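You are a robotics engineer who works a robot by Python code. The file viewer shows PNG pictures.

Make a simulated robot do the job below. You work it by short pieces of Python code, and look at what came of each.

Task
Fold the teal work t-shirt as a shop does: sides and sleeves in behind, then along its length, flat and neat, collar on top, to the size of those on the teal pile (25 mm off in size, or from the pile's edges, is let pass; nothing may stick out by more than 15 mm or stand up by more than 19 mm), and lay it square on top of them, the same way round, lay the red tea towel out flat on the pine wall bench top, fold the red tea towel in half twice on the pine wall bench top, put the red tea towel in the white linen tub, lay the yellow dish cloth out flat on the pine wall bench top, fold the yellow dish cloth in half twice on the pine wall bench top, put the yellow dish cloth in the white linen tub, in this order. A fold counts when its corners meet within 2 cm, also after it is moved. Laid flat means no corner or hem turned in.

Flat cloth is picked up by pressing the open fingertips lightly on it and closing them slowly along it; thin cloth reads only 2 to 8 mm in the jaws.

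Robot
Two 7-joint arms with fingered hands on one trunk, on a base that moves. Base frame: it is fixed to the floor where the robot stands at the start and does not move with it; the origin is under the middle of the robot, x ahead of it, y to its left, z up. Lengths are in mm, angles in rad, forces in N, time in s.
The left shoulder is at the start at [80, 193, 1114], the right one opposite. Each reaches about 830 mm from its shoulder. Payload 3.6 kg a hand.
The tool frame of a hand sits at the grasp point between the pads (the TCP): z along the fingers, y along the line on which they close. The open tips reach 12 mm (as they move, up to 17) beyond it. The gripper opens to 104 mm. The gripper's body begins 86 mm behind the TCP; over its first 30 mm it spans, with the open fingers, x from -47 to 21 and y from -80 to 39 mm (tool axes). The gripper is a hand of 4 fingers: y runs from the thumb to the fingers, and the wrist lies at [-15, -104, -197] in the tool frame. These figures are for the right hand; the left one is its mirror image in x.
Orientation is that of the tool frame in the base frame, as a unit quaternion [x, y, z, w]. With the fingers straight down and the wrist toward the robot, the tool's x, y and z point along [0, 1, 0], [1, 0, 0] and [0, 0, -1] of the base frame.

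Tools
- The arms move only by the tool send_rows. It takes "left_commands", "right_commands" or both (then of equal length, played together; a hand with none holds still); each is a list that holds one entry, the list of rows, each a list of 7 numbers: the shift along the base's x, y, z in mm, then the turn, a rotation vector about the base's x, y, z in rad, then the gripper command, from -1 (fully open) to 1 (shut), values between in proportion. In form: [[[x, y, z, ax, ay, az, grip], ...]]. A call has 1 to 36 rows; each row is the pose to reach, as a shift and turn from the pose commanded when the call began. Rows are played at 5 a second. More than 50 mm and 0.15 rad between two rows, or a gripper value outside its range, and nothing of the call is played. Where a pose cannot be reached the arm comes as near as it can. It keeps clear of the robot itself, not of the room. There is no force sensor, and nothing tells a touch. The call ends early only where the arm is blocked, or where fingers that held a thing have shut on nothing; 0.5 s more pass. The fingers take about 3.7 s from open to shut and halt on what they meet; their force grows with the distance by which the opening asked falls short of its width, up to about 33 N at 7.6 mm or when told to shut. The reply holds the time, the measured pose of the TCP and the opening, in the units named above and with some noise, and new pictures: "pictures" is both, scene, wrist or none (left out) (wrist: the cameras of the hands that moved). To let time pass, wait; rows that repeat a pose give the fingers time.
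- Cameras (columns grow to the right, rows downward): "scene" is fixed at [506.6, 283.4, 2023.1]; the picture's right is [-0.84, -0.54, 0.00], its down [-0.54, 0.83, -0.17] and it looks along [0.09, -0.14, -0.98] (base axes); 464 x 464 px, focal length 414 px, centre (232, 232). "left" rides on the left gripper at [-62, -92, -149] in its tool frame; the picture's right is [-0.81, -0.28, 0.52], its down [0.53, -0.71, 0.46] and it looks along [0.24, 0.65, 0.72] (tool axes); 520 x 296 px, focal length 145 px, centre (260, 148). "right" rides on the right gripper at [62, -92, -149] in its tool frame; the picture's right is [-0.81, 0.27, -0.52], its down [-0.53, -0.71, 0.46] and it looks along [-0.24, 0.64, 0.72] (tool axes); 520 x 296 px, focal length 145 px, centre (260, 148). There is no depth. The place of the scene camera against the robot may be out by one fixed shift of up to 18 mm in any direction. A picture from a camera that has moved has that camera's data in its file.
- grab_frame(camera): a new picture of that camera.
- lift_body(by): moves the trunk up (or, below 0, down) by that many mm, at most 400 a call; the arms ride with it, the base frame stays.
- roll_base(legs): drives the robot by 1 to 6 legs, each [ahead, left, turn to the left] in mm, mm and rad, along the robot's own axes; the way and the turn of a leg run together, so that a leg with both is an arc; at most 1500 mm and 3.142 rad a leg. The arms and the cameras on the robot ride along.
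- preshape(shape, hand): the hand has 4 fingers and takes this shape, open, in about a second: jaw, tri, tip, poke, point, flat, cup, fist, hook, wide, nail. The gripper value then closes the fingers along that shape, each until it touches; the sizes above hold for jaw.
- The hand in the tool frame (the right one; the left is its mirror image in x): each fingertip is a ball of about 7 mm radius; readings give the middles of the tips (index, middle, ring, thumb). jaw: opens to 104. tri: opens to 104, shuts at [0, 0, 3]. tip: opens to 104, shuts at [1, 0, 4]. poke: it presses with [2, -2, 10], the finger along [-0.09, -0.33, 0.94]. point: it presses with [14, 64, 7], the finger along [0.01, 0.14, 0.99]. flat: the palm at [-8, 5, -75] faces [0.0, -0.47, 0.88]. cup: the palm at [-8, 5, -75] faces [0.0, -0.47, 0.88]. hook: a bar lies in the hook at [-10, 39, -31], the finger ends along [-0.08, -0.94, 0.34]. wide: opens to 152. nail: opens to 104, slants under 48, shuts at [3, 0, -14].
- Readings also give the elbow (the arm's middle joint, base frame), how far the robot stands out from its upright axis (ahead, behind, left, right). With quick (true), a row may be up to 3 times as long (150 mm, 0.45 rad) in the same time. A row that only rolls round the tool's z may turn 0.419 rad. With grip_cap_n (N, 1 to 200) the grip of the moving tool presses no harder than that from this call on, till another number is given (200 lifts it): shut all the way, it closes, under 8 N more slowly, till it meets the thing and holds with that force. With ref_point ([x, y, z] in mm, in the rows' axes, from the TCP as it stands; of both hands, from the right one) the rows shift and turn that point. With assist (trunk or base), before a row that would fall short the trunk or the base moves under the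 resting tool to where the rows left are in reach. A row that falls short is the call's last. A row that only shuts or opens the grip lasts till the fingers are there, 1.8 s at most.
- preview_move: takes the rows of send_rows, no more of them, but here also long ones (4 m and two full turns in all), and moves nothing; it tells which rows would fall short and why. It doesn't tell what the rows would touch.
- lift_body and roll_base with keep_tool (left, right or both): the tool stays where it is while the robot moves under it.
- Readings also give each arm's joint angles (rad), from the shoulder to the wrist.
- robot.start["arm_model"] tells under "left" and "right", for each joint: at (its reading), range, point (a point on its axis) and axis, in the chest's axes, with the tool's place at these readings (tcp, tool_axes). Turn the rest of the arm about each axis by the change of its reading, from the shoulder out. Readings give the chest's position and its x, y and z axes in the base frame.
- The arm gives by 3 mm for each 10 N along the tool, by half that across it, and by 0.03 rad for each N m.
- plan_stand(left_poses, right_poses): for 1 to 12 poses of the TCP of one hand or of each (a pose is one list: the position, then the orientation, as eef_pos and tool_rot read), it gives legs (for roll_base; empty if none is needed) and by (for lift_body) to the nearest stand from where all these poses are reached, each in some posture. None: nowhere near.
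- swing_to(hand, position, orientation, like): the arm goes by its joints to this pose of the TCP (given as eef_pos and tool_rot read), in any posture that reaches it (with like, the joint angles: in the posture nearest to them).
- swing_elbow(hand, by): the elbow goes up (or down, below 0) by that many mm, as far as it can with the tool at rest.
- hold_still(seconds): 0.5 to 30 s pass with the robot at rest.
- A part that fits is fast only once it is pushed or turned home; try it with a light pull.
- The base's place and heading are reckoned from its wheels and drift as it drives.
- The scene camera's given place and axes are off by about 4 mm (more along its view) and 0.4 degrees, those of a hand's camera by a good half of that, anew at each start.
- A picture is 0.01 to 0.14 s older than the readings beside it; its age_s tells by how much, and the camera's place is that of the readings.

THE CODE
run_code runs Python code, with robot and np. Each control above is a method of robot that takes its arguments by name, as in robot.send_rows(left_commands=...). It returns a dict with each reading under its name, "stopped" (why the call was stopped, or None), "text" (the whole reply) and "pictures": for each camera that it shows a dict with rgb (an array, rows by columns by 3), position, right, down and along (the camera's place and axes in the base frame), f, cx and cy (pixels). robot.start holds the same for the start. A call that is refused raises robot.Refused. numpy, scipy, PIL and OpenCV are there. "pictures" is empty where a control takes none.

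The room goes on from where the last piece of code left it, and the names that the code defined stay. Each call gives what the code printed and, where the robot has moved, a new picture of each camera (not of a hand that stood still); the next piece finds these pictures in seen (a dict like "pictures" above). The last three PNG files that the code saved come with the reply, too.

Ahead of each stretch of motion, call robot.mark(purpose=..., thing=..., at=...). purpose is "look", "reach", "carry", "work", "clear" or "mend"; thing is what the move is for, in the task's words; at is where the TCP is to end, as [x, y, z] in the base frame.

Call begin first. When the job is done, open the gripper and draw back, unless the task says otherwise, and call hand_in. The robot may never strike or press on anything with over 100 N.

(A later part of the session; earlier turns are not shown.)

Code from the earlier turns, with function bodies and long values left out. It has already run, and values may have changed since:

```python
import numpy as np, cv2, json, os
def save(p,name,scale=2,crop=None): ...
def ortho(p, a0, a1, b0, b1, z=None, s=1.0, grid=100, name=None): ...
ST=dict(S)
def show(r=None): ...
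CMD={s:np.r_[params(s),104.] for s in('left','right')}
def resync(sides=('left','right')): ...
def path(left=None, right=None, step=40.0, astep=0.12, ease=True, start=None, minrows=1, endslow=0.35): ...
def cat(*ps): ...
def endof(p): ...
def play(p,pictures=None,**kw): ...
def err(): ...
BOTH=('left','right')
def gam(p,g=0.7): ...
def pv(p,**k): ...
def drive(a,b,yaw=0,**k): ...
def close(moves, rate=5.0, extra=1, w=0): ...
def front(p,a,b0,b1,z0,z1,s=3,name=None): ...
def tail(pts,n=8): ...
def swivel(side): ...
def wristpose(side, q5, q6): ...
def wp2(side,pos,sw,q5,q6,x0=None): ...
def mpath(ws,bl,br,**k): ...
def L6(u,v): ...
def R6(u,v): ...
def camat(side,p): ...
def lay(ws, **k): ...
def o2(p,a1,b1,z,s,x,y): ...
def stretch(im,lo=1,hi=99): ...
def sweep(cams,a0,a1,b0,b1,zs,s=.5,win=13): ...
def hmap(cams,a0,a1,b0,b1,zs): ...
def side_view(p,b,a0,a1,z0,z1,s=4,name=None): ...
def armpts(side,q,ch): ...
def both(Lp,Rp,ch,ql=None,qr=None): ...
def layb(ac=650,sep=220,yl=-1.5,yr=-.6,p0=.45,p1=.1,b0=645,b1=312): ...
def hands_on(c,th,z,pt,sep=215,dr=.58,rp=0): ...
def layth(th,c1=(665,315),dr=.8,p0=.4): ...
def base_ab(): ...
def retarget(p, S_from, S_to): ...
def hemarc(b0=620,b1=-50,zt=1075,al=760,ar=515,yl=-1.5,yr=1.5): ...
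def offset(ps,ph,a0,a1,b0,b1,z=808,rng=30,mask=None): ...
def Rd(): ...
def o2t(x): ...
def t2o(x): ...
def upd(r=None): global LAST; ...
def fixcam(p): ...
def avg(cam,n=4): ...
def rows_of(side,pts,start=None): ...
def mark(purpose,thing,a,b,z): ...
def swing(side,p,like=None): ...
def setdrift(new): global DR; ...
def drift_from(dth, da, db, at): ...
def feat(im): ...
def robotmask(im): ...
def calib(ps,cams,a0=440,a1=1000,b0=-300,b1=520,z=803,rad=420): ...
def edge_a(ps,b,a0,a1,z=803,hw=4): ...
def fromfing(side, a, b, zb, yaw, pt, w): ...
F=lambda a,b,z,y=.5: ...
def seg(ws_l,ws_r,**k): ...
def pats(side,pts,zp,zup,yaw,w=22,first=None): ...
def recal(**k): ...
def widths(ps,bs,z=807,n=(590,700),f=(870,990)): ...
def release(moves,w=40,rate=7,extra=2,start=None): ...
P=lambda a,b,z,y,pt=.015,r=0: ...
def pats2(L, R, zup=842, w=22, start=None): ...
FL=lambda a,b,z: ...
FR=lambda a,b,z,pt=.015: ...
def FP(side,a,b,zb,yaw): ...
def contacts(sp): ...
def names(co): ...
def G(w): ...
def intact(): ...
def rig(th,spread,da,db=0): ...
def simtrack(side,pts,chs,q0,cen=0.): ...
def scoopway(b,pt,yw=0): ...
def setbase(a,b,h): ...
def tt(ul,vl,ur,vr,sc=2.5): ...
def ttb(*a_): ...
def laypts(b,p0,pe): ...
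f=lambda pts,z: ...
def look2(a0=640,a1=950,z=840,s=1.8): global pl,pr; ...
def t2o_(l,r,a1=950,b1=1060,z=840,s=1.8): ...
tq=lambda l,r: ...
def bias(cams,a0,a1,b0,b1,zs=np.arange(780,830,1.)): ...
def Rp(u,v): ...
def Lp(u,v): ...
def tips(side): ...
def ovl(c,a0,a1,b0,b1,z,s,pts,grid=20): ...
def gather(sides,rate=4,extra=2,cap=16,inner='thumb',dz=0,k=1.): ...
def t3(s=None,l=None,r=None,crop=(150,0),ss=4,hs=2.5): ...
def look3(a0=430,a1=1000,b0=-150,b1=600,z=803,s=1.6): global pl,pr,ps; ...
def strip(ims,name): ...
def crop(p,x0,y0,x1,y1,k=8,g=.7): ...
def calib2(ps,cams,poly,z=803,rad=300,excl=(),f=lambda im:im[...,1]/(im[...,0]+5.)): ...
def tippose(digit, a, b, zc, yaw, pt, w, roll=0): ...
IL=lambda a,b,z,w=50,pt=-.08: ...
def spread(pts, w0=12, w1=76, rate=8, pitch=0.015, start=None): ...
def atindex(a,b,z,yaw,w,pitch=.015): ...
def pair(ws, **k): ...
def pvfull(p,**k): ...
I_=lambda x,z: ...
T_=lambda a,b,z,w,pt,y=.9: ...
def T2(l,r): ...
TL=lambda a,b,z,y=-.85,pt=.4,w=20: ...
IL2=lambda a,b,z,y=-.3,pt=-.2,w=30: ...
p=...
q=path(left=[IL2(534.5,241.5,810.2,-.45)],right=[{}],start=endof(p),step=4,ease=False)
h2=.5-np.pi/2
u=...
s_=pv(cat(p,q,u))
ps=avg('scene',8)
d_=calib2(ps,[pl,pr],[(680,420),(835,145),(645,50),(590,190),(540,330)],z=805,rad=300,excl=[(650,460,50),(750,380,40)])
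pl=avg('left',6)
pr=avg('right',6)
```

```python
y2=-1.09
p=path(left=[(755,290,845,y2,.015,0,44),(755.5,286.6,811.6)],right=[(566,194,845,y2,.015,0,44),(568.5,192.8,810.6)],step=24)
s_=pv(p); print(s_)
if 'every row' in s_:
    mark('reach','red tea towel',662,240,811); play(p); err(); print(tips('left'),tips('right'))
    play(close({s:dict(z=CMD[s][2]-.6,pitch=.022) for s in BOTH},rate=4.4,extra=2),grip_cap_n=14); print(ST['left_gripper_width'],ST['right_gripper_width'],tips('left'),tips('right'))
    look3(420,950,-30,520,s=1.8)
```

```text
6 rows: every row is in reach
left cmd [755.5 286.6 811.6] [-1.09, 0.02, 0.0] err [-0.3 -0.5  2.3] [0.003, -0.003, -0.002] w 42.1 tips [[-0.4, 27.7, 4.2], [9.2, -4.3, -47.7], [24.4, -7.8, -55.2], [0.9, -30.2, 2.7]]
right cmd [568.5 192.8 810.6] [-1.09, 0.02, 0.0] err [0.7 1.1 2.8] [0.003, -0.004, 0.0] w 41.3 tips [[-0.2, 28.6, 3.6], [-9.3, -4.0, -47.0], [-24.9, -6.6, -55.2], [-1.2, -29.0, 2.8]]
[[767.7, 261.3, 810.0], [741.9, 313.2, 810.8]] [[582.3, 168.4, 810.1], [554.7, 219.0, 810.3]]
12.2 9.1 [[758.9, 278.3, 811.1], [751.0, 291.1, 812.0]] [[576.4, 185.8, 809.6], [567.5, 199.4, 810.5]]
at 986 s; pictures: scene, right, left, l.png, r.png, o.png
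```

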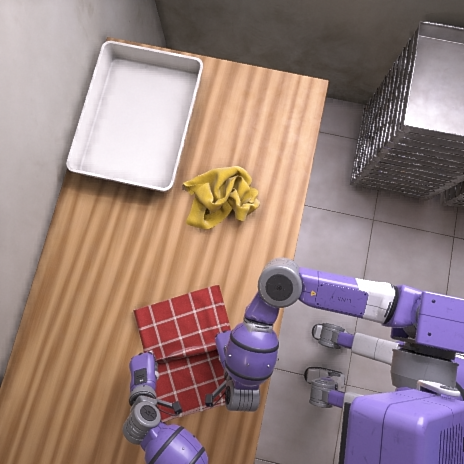

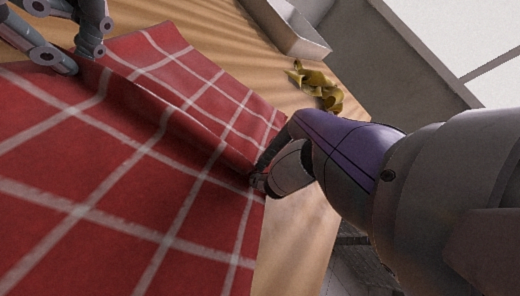

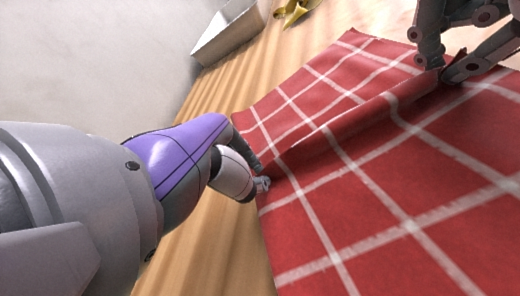

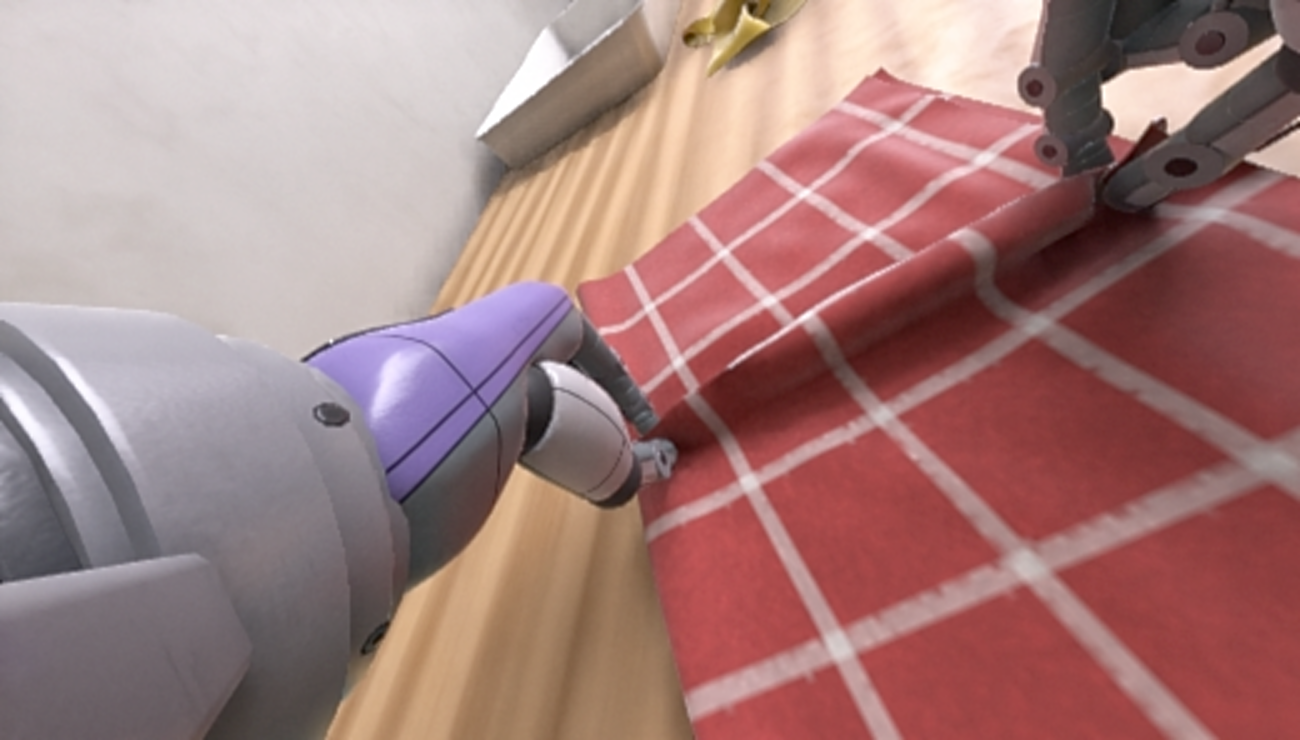

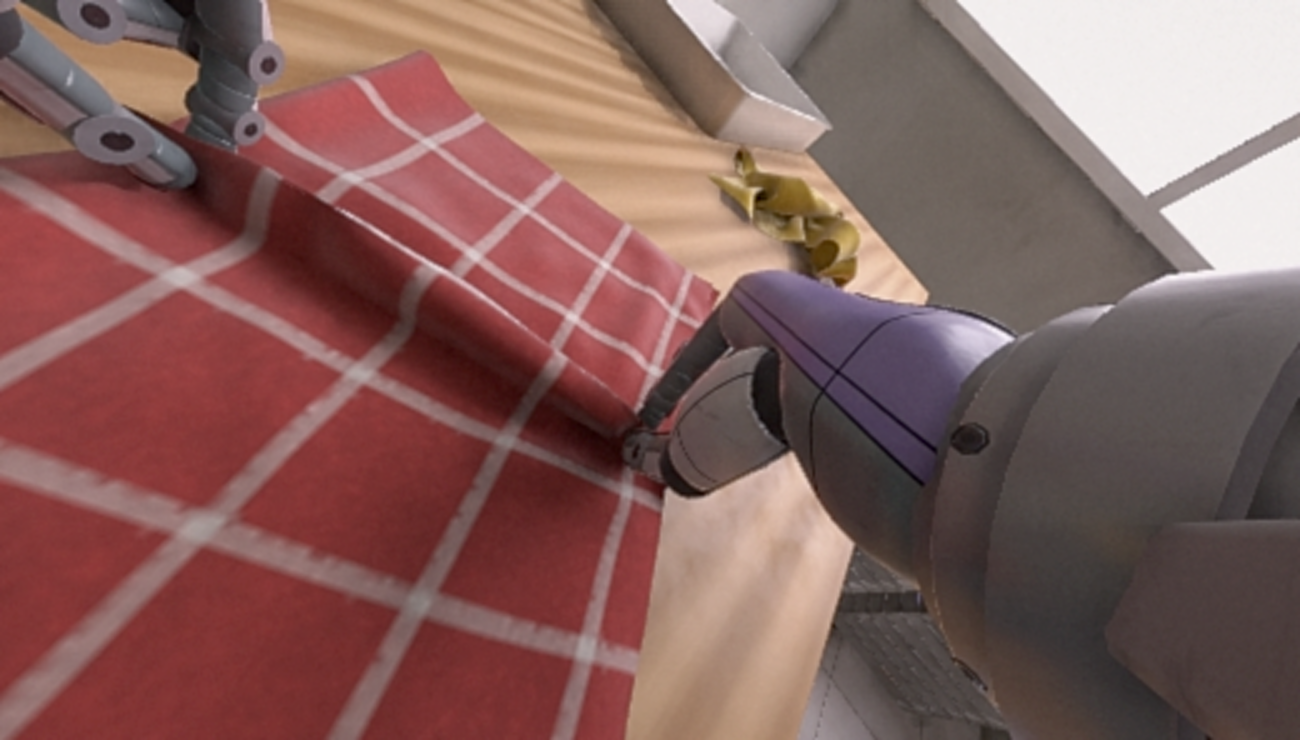

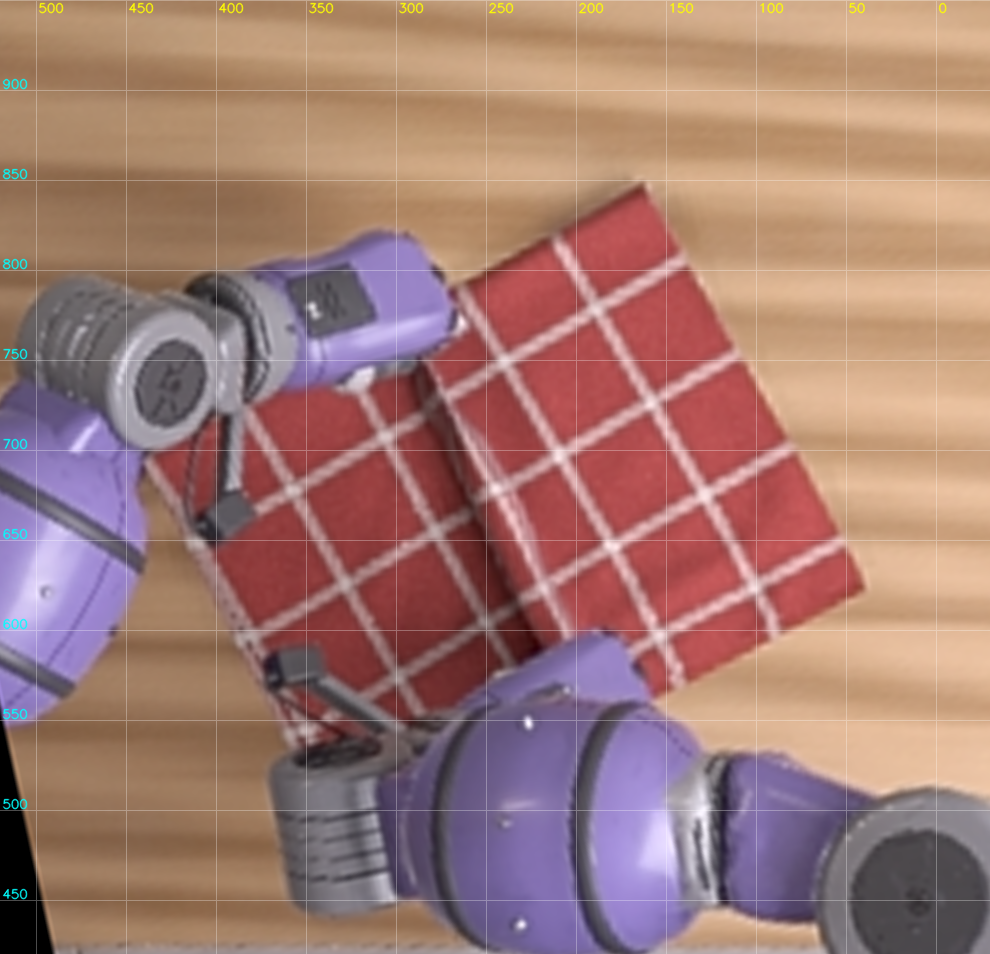

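```python
cL,cR=CMD['left'][:2],CMD['right'][:2]; C=(cL+cR)/2; sep=np.linalg.norm(cL-cR); hh=np.arctan2(*(cL-cR)[::-1])-np.pi/2; print(C,sep,hh)
sep-=2
p=pair([(*C,840,hh,.02,sep),(*C,930,hh,.05,sep),(*(C+[-15,-10]),995,hh+.25,.08,sep),(590,190,1005,0,.1,sep)],step=30,astep=.11)
t_=pair([(625,190,966,0,.1,sep),(670,190,935,0,.15,sep),(775,190,822,0,.35,sep)],start=endof(p))
s_=pv(cat(p,t_)); print(s_)
if 'every row' in s_:
    mark('work','red tea towel',590,190,1005); play(p); show(); look3(420,950,-30,520,s=1.8)
    front(gam(pl,.6),590,60,330,800,1030,s=3,name='a.png')
```

```text
[662.  239.7] 209.2066920535764 -1.1058661190959542
26 rows: every row is in reach
left abz [ 589.5  294.2 1005.2] w 7.8 y [1.0, -0.0, 0.1] z [0.1, -0.01, -1.0] q [2.26, 0.72, -1.58, 2.22, 0.99, -1.52, 1.51] elb [ 415.5  595.8 1184. ]
right abz [ 590.3   86.8 1004.9] w 8.6 y [0.99, 0.0, 0.1] z [0.1, -0.0, -0.99] q [2.57, 0.88, -1.93, 2.27, 1.05, -1.27, 1.5] elb [ 369.  -197.1 1234. ]
base ab [ 91.3 218. ] head 0.007 chest [ 149.8  218.1 1152.6] travel [-376.0, 160.0] t 989.5 stopped None
at 990 s; pictures: scene, right, left, r.png, o.png, a.png
```

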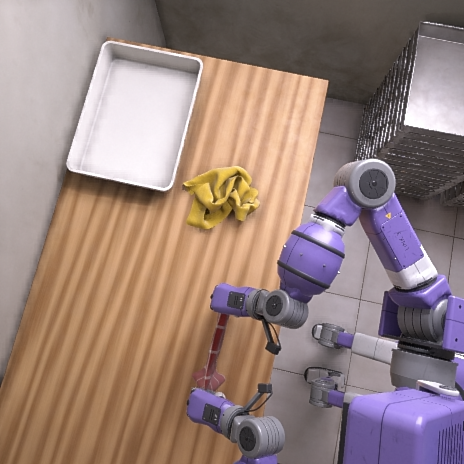

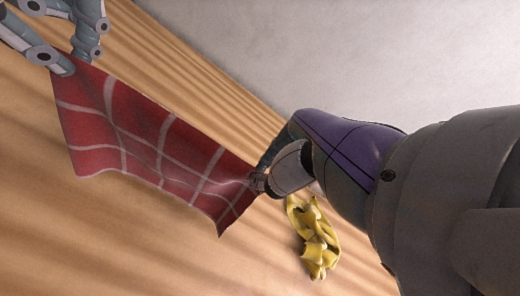

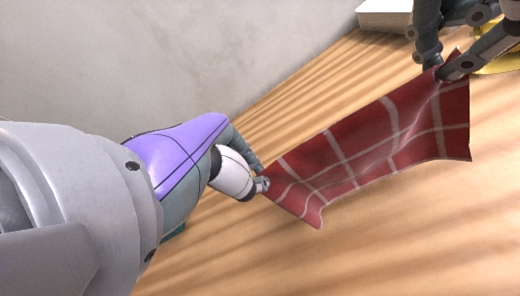

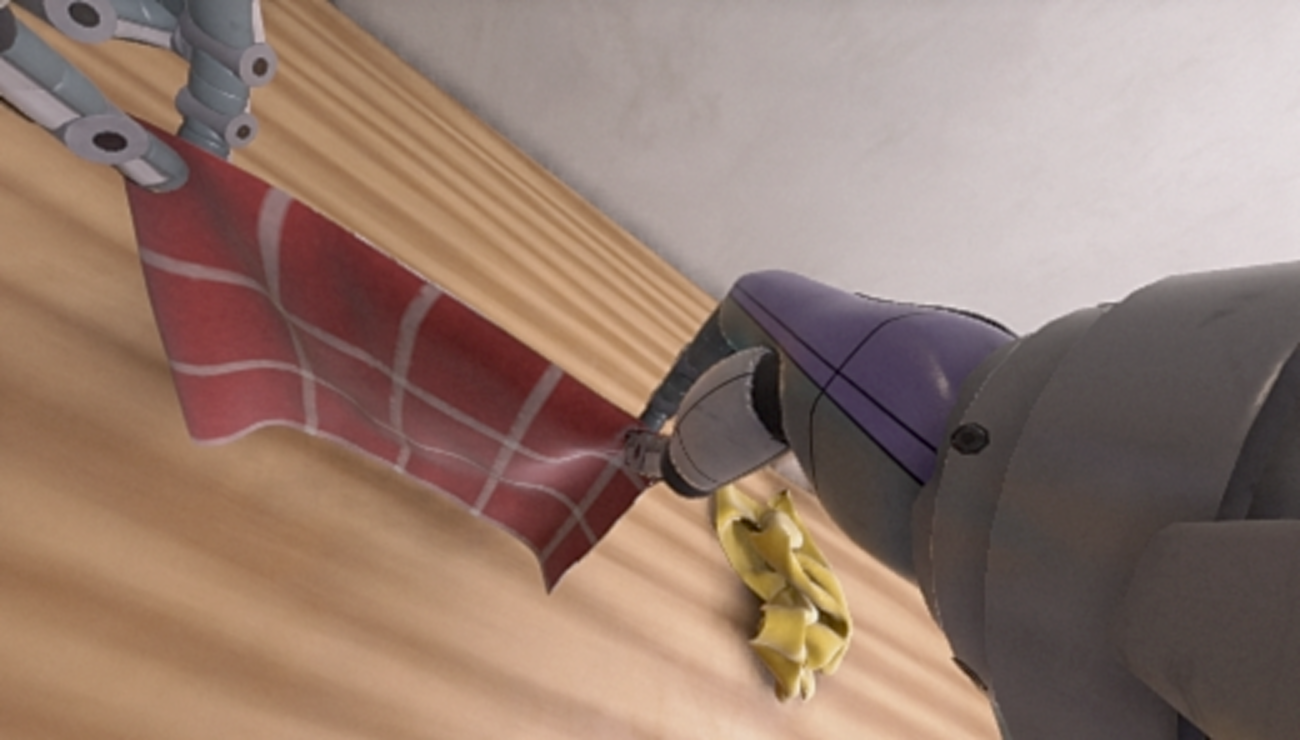

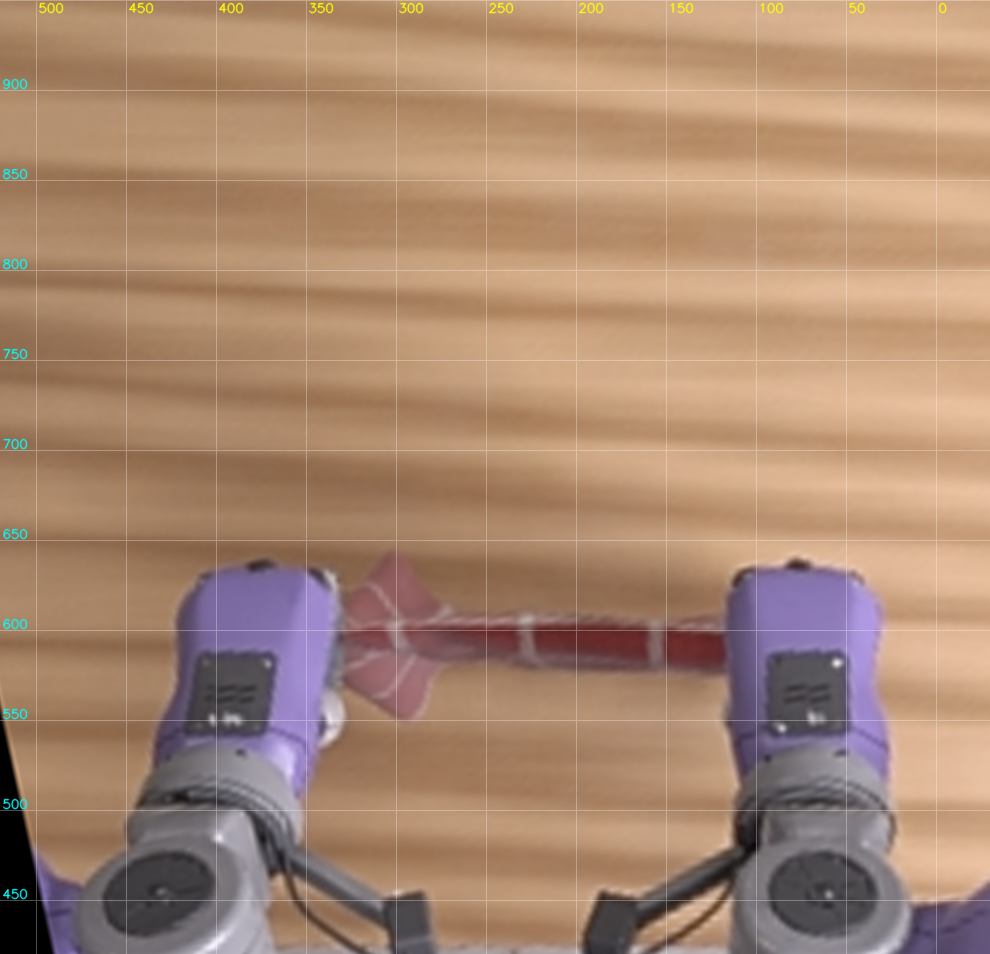

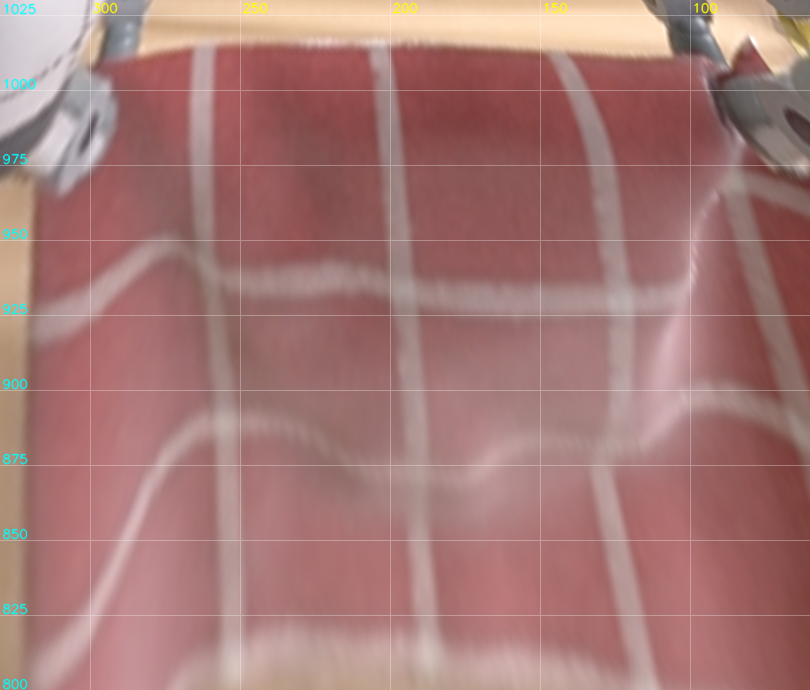

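```python
print(intact())
show()
print(CMD)
import inspect
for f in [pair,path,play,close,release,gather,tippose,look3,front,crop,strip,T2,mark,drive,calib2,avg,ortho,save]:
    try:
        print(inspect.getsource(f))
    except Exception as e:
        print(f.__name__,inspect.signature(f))
```

```text
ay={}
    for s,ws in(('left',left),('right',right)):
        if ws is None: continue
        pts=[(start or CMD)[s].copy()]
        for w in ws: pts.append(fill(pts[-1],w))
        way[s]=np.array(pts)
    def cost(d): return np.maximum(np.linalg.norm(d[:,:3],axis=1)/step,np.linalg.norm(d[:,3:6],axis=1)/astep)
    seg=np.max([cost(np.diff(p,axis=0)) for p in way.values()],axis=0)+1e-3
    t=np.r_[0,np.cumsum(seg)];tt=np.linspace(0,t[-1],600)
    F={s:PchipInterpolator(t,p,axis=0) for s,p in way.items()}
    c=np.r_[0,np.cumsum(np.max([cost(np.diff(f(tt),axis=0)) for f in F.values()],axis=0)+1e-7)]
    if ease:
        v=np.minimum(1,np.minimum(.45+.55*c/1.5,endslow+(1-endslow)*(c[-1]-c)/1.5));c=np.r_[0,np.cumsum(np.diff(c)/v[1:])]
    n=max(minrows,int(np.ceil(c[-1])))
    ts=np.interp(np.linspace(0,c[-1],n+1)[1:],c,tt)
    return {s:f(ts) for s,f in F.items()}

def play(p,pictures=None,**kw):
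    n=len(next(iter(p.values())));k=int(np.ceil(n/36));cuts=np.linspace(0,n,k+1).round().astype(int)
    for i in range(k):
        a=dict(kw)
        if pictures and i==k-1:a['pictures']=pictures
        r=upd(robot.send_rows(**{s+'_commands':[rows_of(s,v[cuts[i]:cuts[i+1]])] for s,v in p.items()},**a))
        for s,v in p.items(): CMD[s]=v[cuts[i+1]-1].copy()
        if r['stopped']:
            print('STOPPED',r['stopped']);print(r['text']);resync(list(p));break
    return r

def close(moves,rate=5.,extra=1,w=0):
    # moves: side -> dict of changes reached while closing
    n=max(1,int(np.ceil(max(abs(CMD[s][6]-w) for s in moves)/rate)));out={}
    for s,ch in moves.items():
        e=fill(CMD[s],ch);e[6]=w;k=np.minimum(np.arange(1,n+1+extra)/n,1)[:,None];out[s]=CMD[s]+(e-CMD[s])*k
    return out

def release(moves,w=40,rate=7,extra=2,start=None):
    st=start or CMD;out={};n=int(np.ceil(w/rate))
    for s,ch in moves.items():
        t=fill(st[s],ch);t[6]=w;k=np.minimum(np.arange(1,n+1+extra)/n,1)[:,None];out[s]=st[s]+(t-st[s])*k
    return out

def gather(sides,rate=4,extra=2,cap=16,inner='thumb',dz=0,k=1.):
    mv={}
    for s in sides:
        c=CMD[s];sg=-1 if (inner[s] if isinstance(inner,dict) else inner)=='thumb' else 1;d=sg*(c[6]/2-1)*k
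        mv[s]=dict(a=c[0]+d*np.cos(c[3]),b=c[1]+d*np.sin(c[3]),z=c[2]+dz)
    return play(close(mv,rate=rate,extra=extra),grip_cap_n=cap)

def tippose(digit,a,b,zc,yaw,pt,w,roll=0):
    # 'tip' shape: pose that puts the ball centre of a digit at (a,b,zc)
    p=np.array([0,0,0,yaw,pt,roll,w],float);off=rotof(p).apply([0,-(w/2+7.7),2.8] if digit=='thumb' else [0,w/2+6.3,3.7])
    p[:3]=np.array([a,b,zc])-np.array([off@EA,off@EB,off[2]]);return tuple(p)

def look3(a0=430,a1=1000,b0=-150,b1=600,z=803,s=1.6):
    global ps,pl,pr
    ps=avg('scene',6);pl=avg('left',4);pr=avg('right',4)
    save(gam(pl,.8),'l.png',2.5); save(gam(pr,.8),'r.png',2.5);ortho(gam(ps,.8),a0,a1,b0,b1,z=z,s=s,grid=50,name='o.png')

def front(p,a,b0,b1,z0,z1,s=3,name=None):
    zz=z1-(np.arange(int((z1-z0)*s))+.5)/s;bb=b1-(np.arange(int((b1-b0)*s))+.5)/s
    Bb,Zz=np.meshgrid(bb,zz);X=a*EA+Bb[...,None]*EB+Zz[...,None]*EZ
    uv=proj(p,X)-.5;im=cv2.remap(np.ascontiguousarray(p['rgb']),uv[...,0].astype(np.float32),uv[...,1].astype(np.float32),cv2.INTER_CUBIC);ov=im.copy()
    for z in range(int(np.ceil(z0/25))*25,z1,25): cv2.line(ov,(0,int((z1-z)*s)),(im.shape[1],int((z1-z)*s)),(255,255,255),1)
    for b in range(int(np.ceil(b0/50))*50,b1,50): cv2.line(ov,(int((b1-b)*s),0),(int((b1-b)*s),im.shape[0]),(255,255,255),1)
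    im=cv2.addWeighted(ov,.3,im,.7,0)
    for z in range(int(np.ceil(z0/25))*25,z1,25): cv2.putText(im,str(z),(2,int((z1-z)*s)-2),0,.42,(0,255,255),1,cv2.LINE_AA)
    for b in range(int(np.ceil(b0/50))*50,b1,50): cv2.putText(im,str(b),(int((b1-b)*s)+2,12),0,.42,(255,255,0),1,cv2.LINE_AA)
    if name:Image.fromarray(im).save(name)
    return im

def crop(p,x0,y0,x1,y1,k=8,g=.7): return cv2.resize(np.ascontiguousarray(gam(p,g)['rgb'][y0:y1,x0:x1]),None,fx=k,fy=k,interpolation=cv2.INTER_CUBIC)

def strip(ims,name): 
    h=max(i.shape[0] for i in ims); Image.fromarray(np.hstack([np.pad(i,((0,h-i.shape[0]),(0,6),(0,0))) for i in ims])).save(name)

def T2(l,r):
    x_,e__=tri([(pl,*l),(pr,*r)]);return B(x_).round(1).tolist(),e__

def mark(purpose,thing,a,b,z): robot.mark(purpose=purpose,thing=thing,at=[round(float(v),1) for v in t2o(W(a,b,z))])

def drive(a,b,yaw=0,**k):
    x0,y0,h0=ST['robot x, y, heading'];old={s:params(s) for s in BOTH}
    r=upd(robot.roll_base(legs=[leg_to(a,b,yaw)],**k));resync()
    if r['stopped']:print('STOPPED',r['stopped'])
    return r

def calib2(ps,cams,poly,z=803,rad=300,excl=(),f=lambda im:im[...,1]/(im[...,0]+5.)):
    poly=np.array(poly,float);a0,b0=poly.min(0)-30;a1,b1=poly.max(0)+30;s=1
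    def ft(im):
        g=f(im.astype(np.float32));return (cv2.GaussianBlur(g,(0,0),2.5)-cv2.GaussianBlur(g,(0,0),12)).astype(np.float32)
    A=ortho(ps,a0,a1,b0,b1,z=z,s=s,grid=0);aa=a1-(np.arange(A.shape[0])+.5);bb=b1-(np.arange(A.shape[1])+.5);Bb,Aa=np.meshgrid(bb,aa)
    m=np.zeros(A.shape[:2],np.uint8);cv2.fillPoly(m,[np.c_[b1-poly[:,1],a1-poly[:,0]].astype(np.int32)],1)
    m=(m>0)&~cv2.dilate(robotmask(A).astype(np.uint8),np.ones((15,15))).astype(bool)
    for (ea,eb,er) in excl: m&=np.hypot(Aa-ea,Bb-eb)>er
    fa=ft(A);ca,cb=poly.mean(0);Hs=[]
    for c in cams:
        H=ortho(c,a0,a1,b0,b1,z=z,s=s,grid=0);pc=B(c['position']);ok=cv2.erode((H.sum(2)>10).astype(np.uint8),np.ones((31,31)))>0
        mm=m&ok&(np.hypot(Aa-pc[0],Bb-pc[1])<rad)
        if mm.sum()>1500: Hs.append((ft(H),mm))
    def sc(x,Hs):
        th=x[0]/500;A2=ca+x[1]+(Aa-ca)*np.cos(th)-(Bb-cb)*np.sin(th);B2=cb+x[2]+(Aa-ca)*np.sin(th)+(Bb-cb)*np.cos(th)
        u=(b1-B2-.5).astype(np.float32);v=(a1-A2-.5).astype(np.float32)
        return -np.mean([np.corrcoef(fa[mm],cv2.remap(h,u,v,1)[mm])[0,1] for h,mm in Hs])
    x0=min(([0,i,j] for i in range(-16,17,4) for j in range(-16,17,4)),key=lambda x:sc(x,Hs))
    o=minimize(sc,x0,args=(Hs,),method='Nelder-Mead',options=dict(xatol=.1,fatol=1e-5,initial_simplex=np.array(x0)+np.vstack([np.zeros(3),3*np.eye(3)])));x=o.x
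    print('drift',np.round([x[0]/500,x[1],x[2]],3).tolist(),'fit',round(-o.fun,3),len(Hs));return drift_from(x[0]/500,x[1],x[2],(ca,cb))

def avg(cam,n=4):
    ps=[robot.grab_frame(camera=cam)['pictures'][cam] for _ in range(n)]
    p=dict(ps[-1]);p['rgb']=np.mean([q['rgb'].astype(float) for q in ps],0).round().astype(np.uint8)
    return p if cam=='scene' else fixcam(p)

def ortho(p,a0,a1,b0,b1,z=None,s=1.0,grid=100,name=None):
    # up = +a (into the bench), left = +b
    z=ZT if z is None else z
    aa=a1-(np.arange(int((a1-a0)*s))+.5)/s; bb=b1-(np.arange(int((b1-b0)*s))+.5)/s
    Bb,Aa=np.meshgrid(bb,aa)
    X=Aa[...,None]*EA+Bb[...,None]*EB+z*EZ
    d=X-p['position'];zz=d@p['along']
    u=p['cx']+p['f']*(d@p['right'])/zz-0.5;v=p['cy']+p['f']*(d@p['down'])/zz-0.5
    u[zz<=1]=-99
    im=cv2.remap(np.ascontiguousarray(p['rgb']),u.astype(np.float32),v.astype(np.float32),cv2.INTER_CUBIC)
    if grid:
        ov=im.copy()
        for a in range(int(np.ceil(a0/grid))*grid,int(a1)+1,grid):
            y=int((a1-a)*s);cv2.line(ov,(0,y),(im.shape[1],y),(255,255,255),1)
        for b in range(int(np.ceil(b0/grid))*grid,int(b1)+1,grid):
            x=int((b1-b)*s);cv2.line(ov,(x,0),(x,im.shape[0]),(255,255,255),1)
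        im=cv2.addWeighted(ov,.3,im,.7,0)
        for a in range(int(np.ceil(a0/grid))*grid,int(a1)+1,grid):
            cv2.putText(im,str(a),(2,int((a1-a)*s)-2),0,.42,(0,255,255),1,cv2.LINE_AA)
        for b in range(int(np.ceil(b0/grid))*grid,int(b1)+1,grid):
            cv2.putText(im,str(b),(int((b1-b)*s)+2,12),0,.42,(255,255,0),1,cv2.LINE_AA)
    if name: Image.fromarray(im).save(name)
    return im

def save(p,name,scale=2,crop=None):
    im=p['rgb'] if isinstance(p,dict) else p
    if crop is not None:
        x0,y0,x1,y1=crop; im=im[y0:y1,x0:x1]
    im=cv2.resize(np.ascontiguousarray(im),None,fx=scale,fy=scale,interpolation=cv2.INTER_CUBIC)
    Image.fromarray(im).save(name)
at 990 s; pictures: none, as the robot has not moved
```

```python
print(intact()); show(); print(CMD)
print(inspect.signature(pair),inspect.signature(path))
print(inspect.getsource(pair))
ps=avg('scene',6);pl=avg('left',4);pr=avg('right',4)
save(gam(pl,.8),'l.png',2.5); save(gam(pr,.8),'r.png',2.5); save(gam(ps,.8),'s.png',2.5)
```

```text
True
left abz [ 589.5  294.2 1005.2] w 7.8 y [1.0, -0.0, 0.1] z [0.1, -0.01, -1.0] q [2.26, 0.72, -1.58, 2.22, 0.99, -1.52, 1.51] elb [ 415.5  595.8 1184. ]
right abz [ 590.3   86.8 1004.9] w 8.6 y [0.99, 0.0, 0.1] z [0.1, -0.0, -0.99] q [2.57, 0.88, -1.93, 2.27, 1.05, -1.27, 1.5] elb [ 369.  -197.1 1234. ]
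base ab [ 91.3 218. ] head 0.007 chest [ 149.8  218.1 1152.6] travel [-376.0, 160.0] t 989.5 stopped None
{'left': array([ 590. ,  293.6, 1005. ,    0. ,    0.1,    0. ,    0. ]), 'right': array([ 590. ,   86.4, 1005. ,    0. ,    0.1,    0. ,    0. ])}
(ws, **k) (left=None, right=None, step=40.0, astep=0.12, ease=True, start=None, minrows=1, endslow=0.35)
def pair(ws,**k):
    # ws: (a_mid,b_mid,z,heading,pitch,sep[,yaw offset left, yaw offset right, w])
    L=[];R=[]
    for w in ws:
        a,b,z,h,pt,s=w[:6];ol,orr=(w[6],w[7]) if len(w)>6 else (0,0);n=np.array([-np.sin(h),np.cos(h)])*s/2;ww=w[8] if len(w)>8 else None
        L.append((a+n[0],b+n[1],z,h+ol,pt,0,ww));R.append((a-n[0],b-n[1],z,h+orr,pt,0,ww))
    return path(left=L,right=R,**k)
at 990 s; pictures: l.png, r.png, s.png
```

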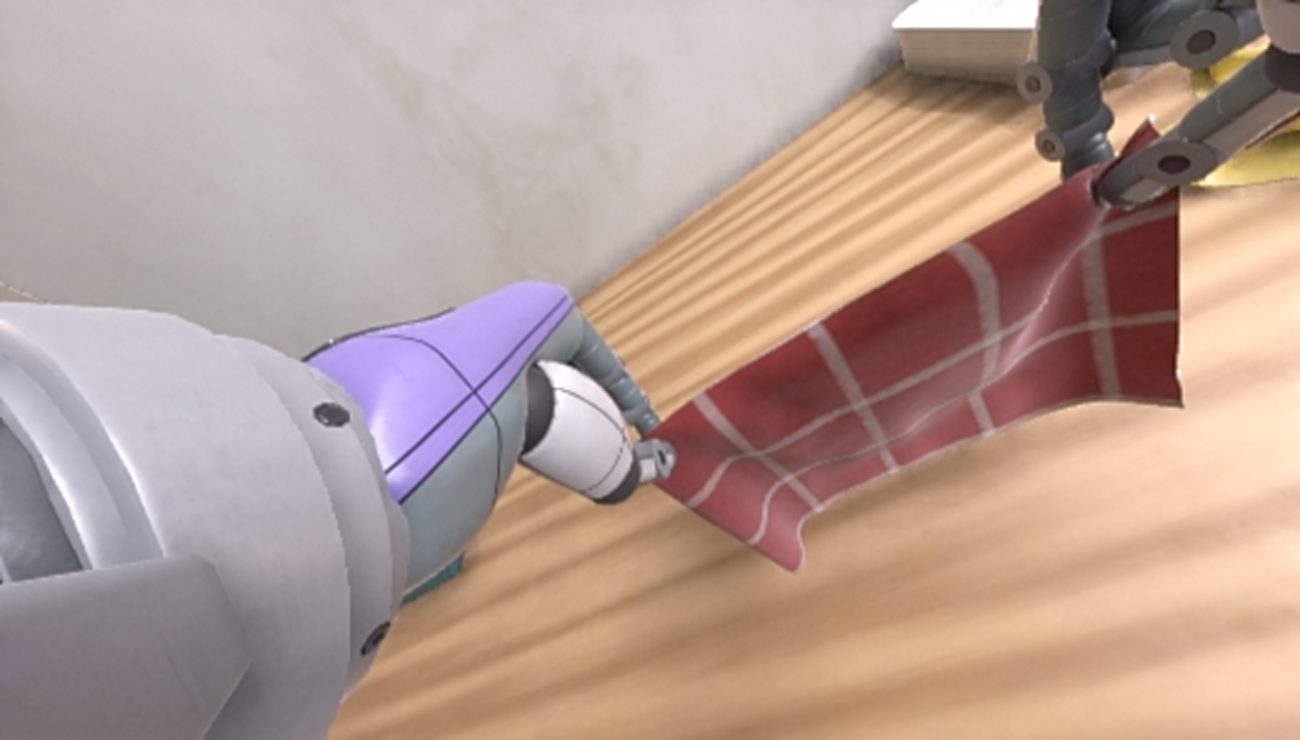

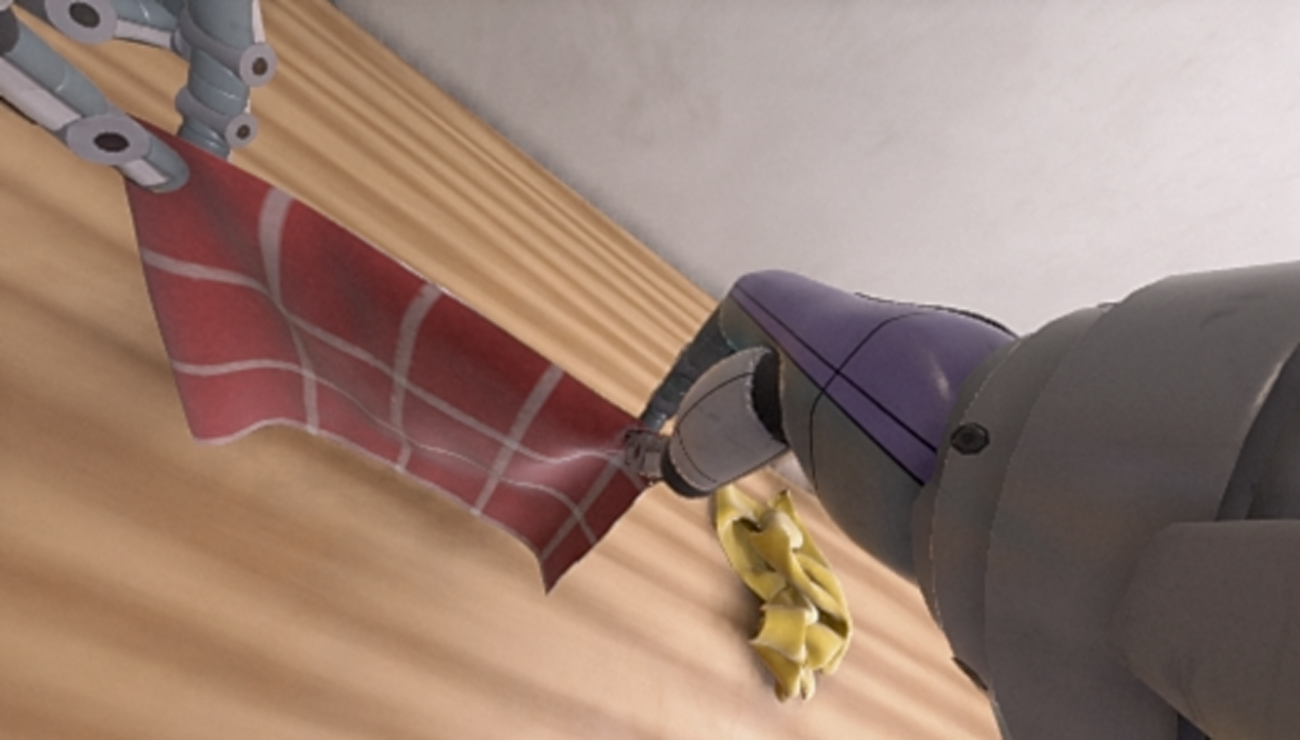

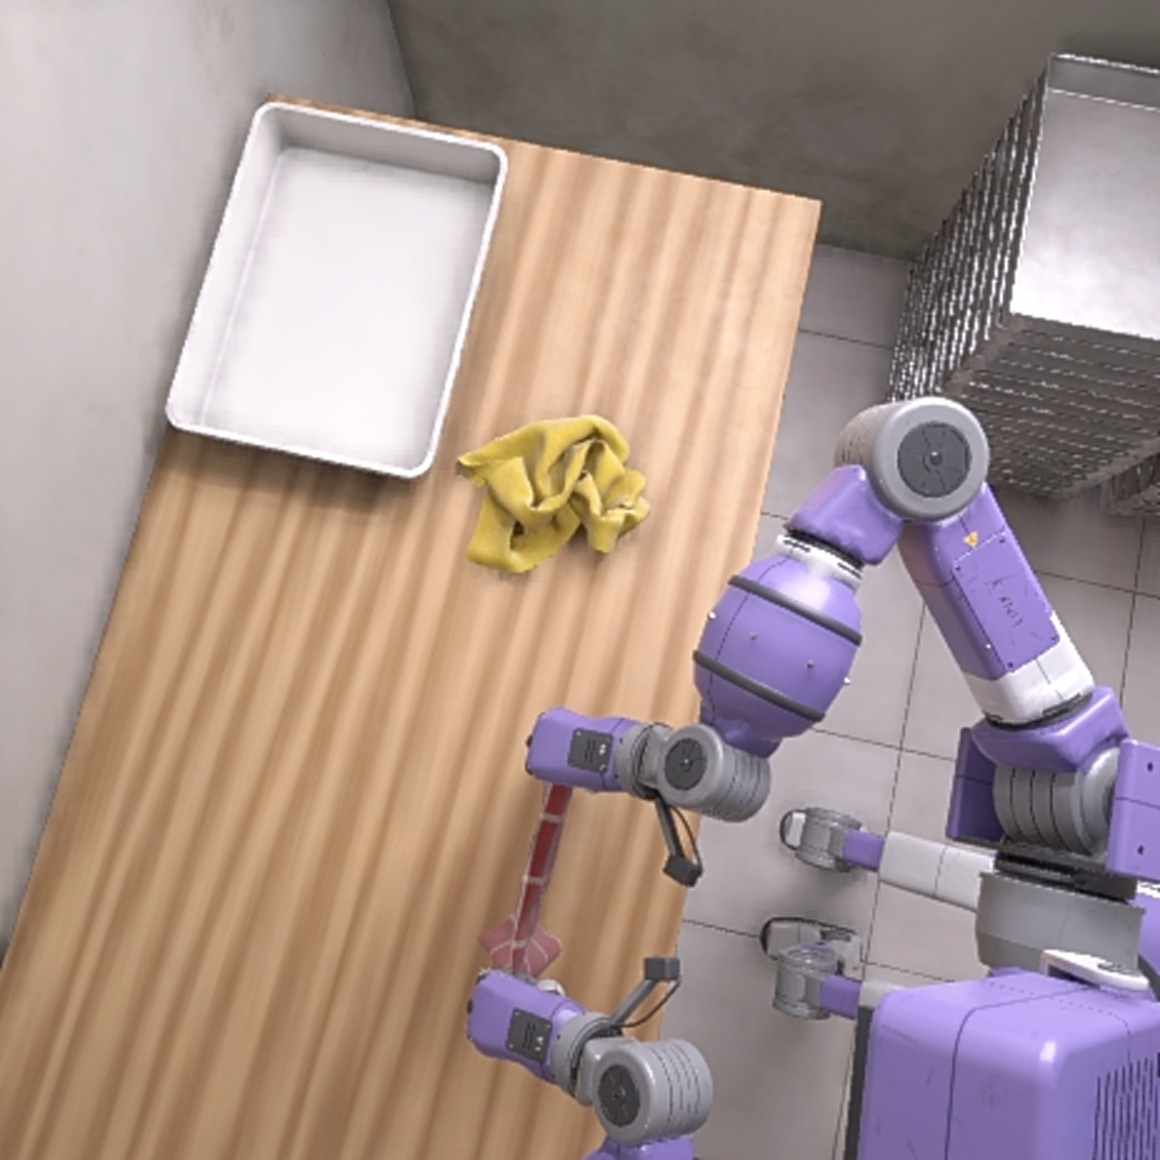

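```python
sep=207.2
p1=pair([(597,190,972,0,.1,sep),(620,190,950,0,.1,sep),(700,190,940,0,.17,sep)],step=22)
p2=pair([(750,190,890,0,.27,sep),(805,190,822,0,.4,sep)],start=endof(p1),step=22)
print(pv(cat(p1,p2)))
mark('work','red tea towel',805,190,822)
play(p1,grip_cap_n=14);show()
ps=avg('scene',6);pl=avg('left',4);pr=avg('right',4)
save(gam(pl,.8),'l.png',2.5); save(gam(pr,.8),'r.png',2.5); ortho(gam(ps,.8),500,900,-50,430,z=803,s=2.2,grid=50,name='o.png')
```

```text
18 rows: every row is in reach
left abz [699.8 293.8 939.5] w 7.8 y [0.99, 0.0, 0.17] z [0.17, -0.01, -0.99] q [2.1, 0.61, -1.66, 1.83, 0.75, -1.25, 1.39] elb [ 437.3  568.4 1142. ]
right abz [700.7  87.4 939.5] w 8.6 y [0.99, 0.01, 0.17] z [0.17, -0.0, -0.99] q [2.36, 0.73, -2.0, 1.88, 0.83, -1.03, 1.47] elb [ 413.5 -161.2 1197. ]
base ab [ 91.3 217.9] head 0.007 chest [ 149.8  218.2 1153.7] travel [-376.0, 160.0] t 992.6 stopped None
at 993 s; pictures: scene, right, left, l.png, r.png, o.png
```

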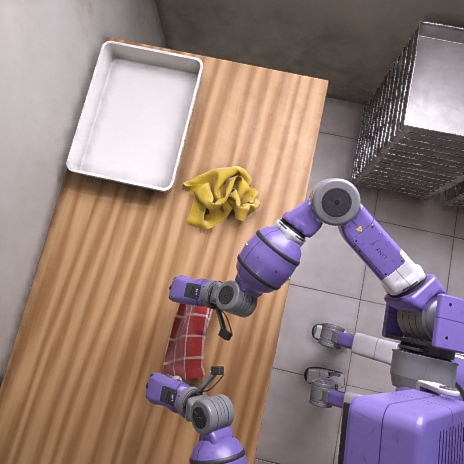

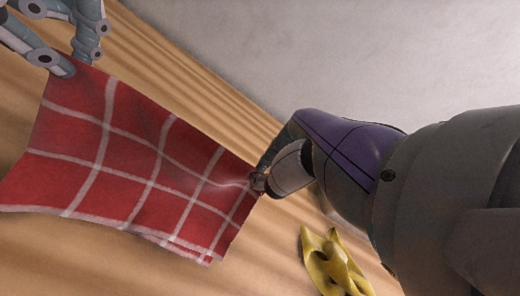

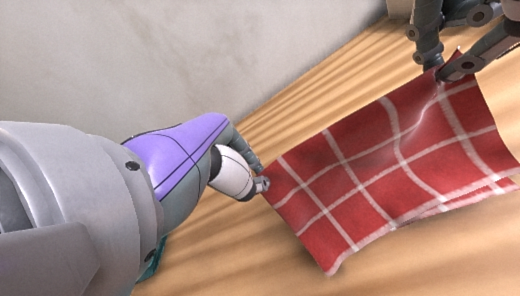

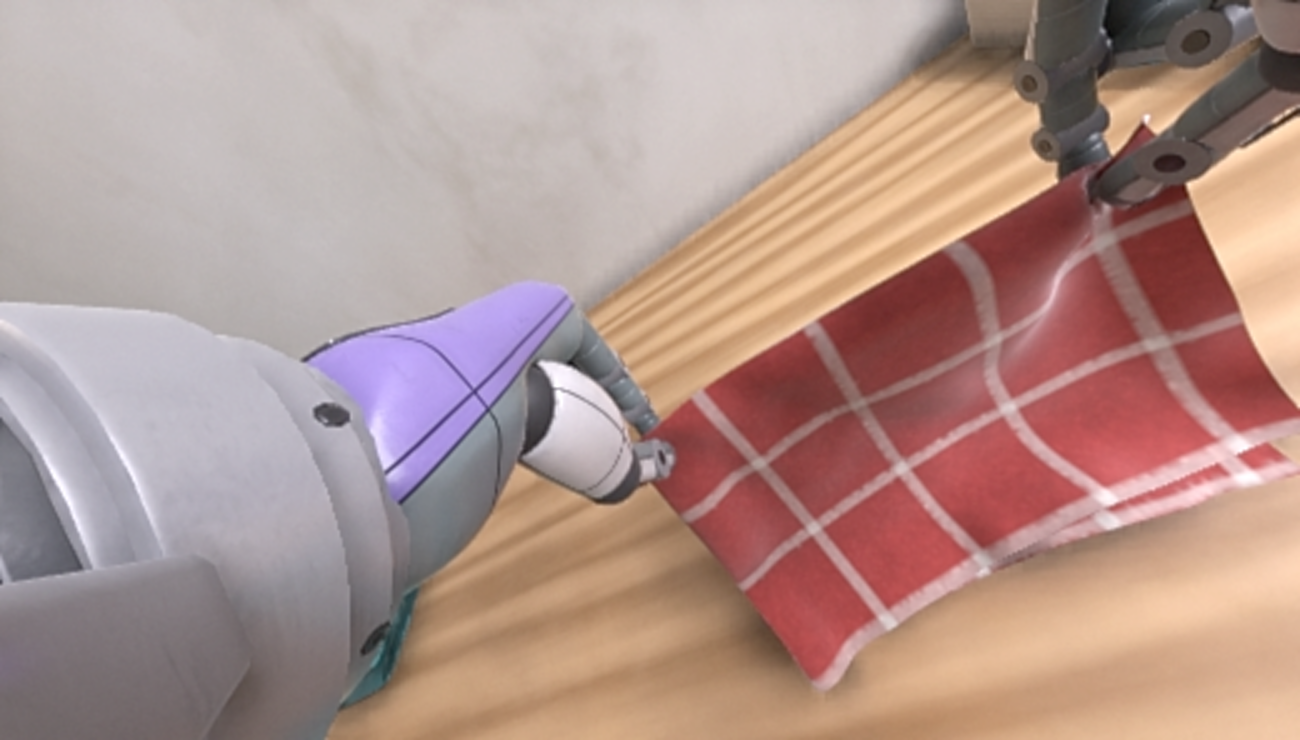

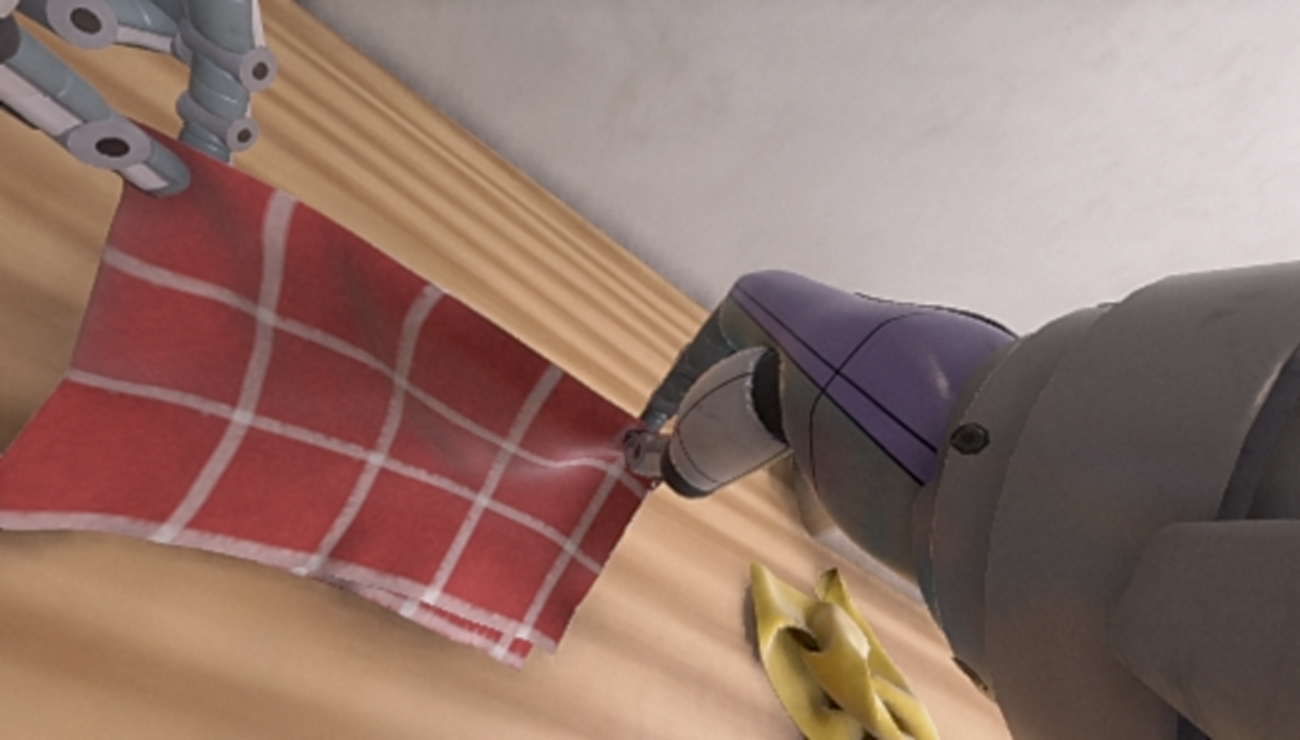

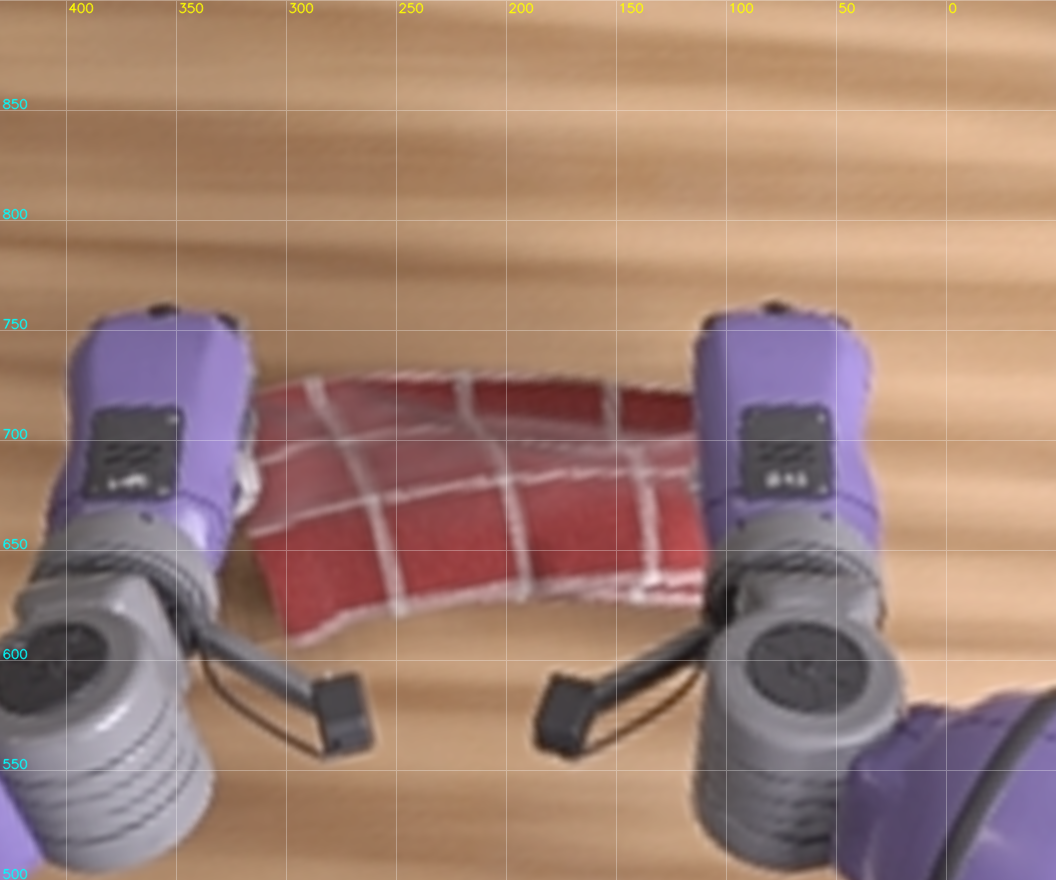

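```python
p2=pair([(755,190,925,0,.25,sep),(810,190,875,0,.37,sep),(852,190,832,0,.45,sep)],step=22)
print(pv(p2))
if 'every row' in pv(p2):
    mark('work','red tea towel',852,190,832)
    play(p2,grip_cap_n=14);show()
    ps=avg('scene',6);pl=avg('left',4);pr=avg('right',4)
    save(gam(pl,.8),'l.png',2.5); save(gam(pr,.8),'r.png',2.5); ortho(gam(ps,.8),600,950,-50,430,z=803,s=2.2,grid=50,name='o.png')
```

```text
11 rows: every row is in reach
left abz [851.6 293.6 831.7] w 7.8 y [0.9, 0.0, 0.43] z [0.43, -0.01, -0.9] q [1.82, 0.32, -1.7, 1.07, 0.24, -0.74, 1.52] elb [ 458.3  482.3 1056. ]
right abz [852.4  86.8 831.3] w 8.6 y [0.9, 0.01, 0.43] z [0.43, -0.0, -0.9] q [1.94, 0.43, -1.94, 1.14, 0.27, -0.64, 1.7] elb [ 458.7  -79.  1088. ]
base ab [ 91.3 217.9] head 0.007 chest [ 150.   217.9 1152.6] travel [-376.0, 160.0] t 995.6 stopped None
at 996 s; pictures: scene, right, left, l.png, r.png, o.png
```

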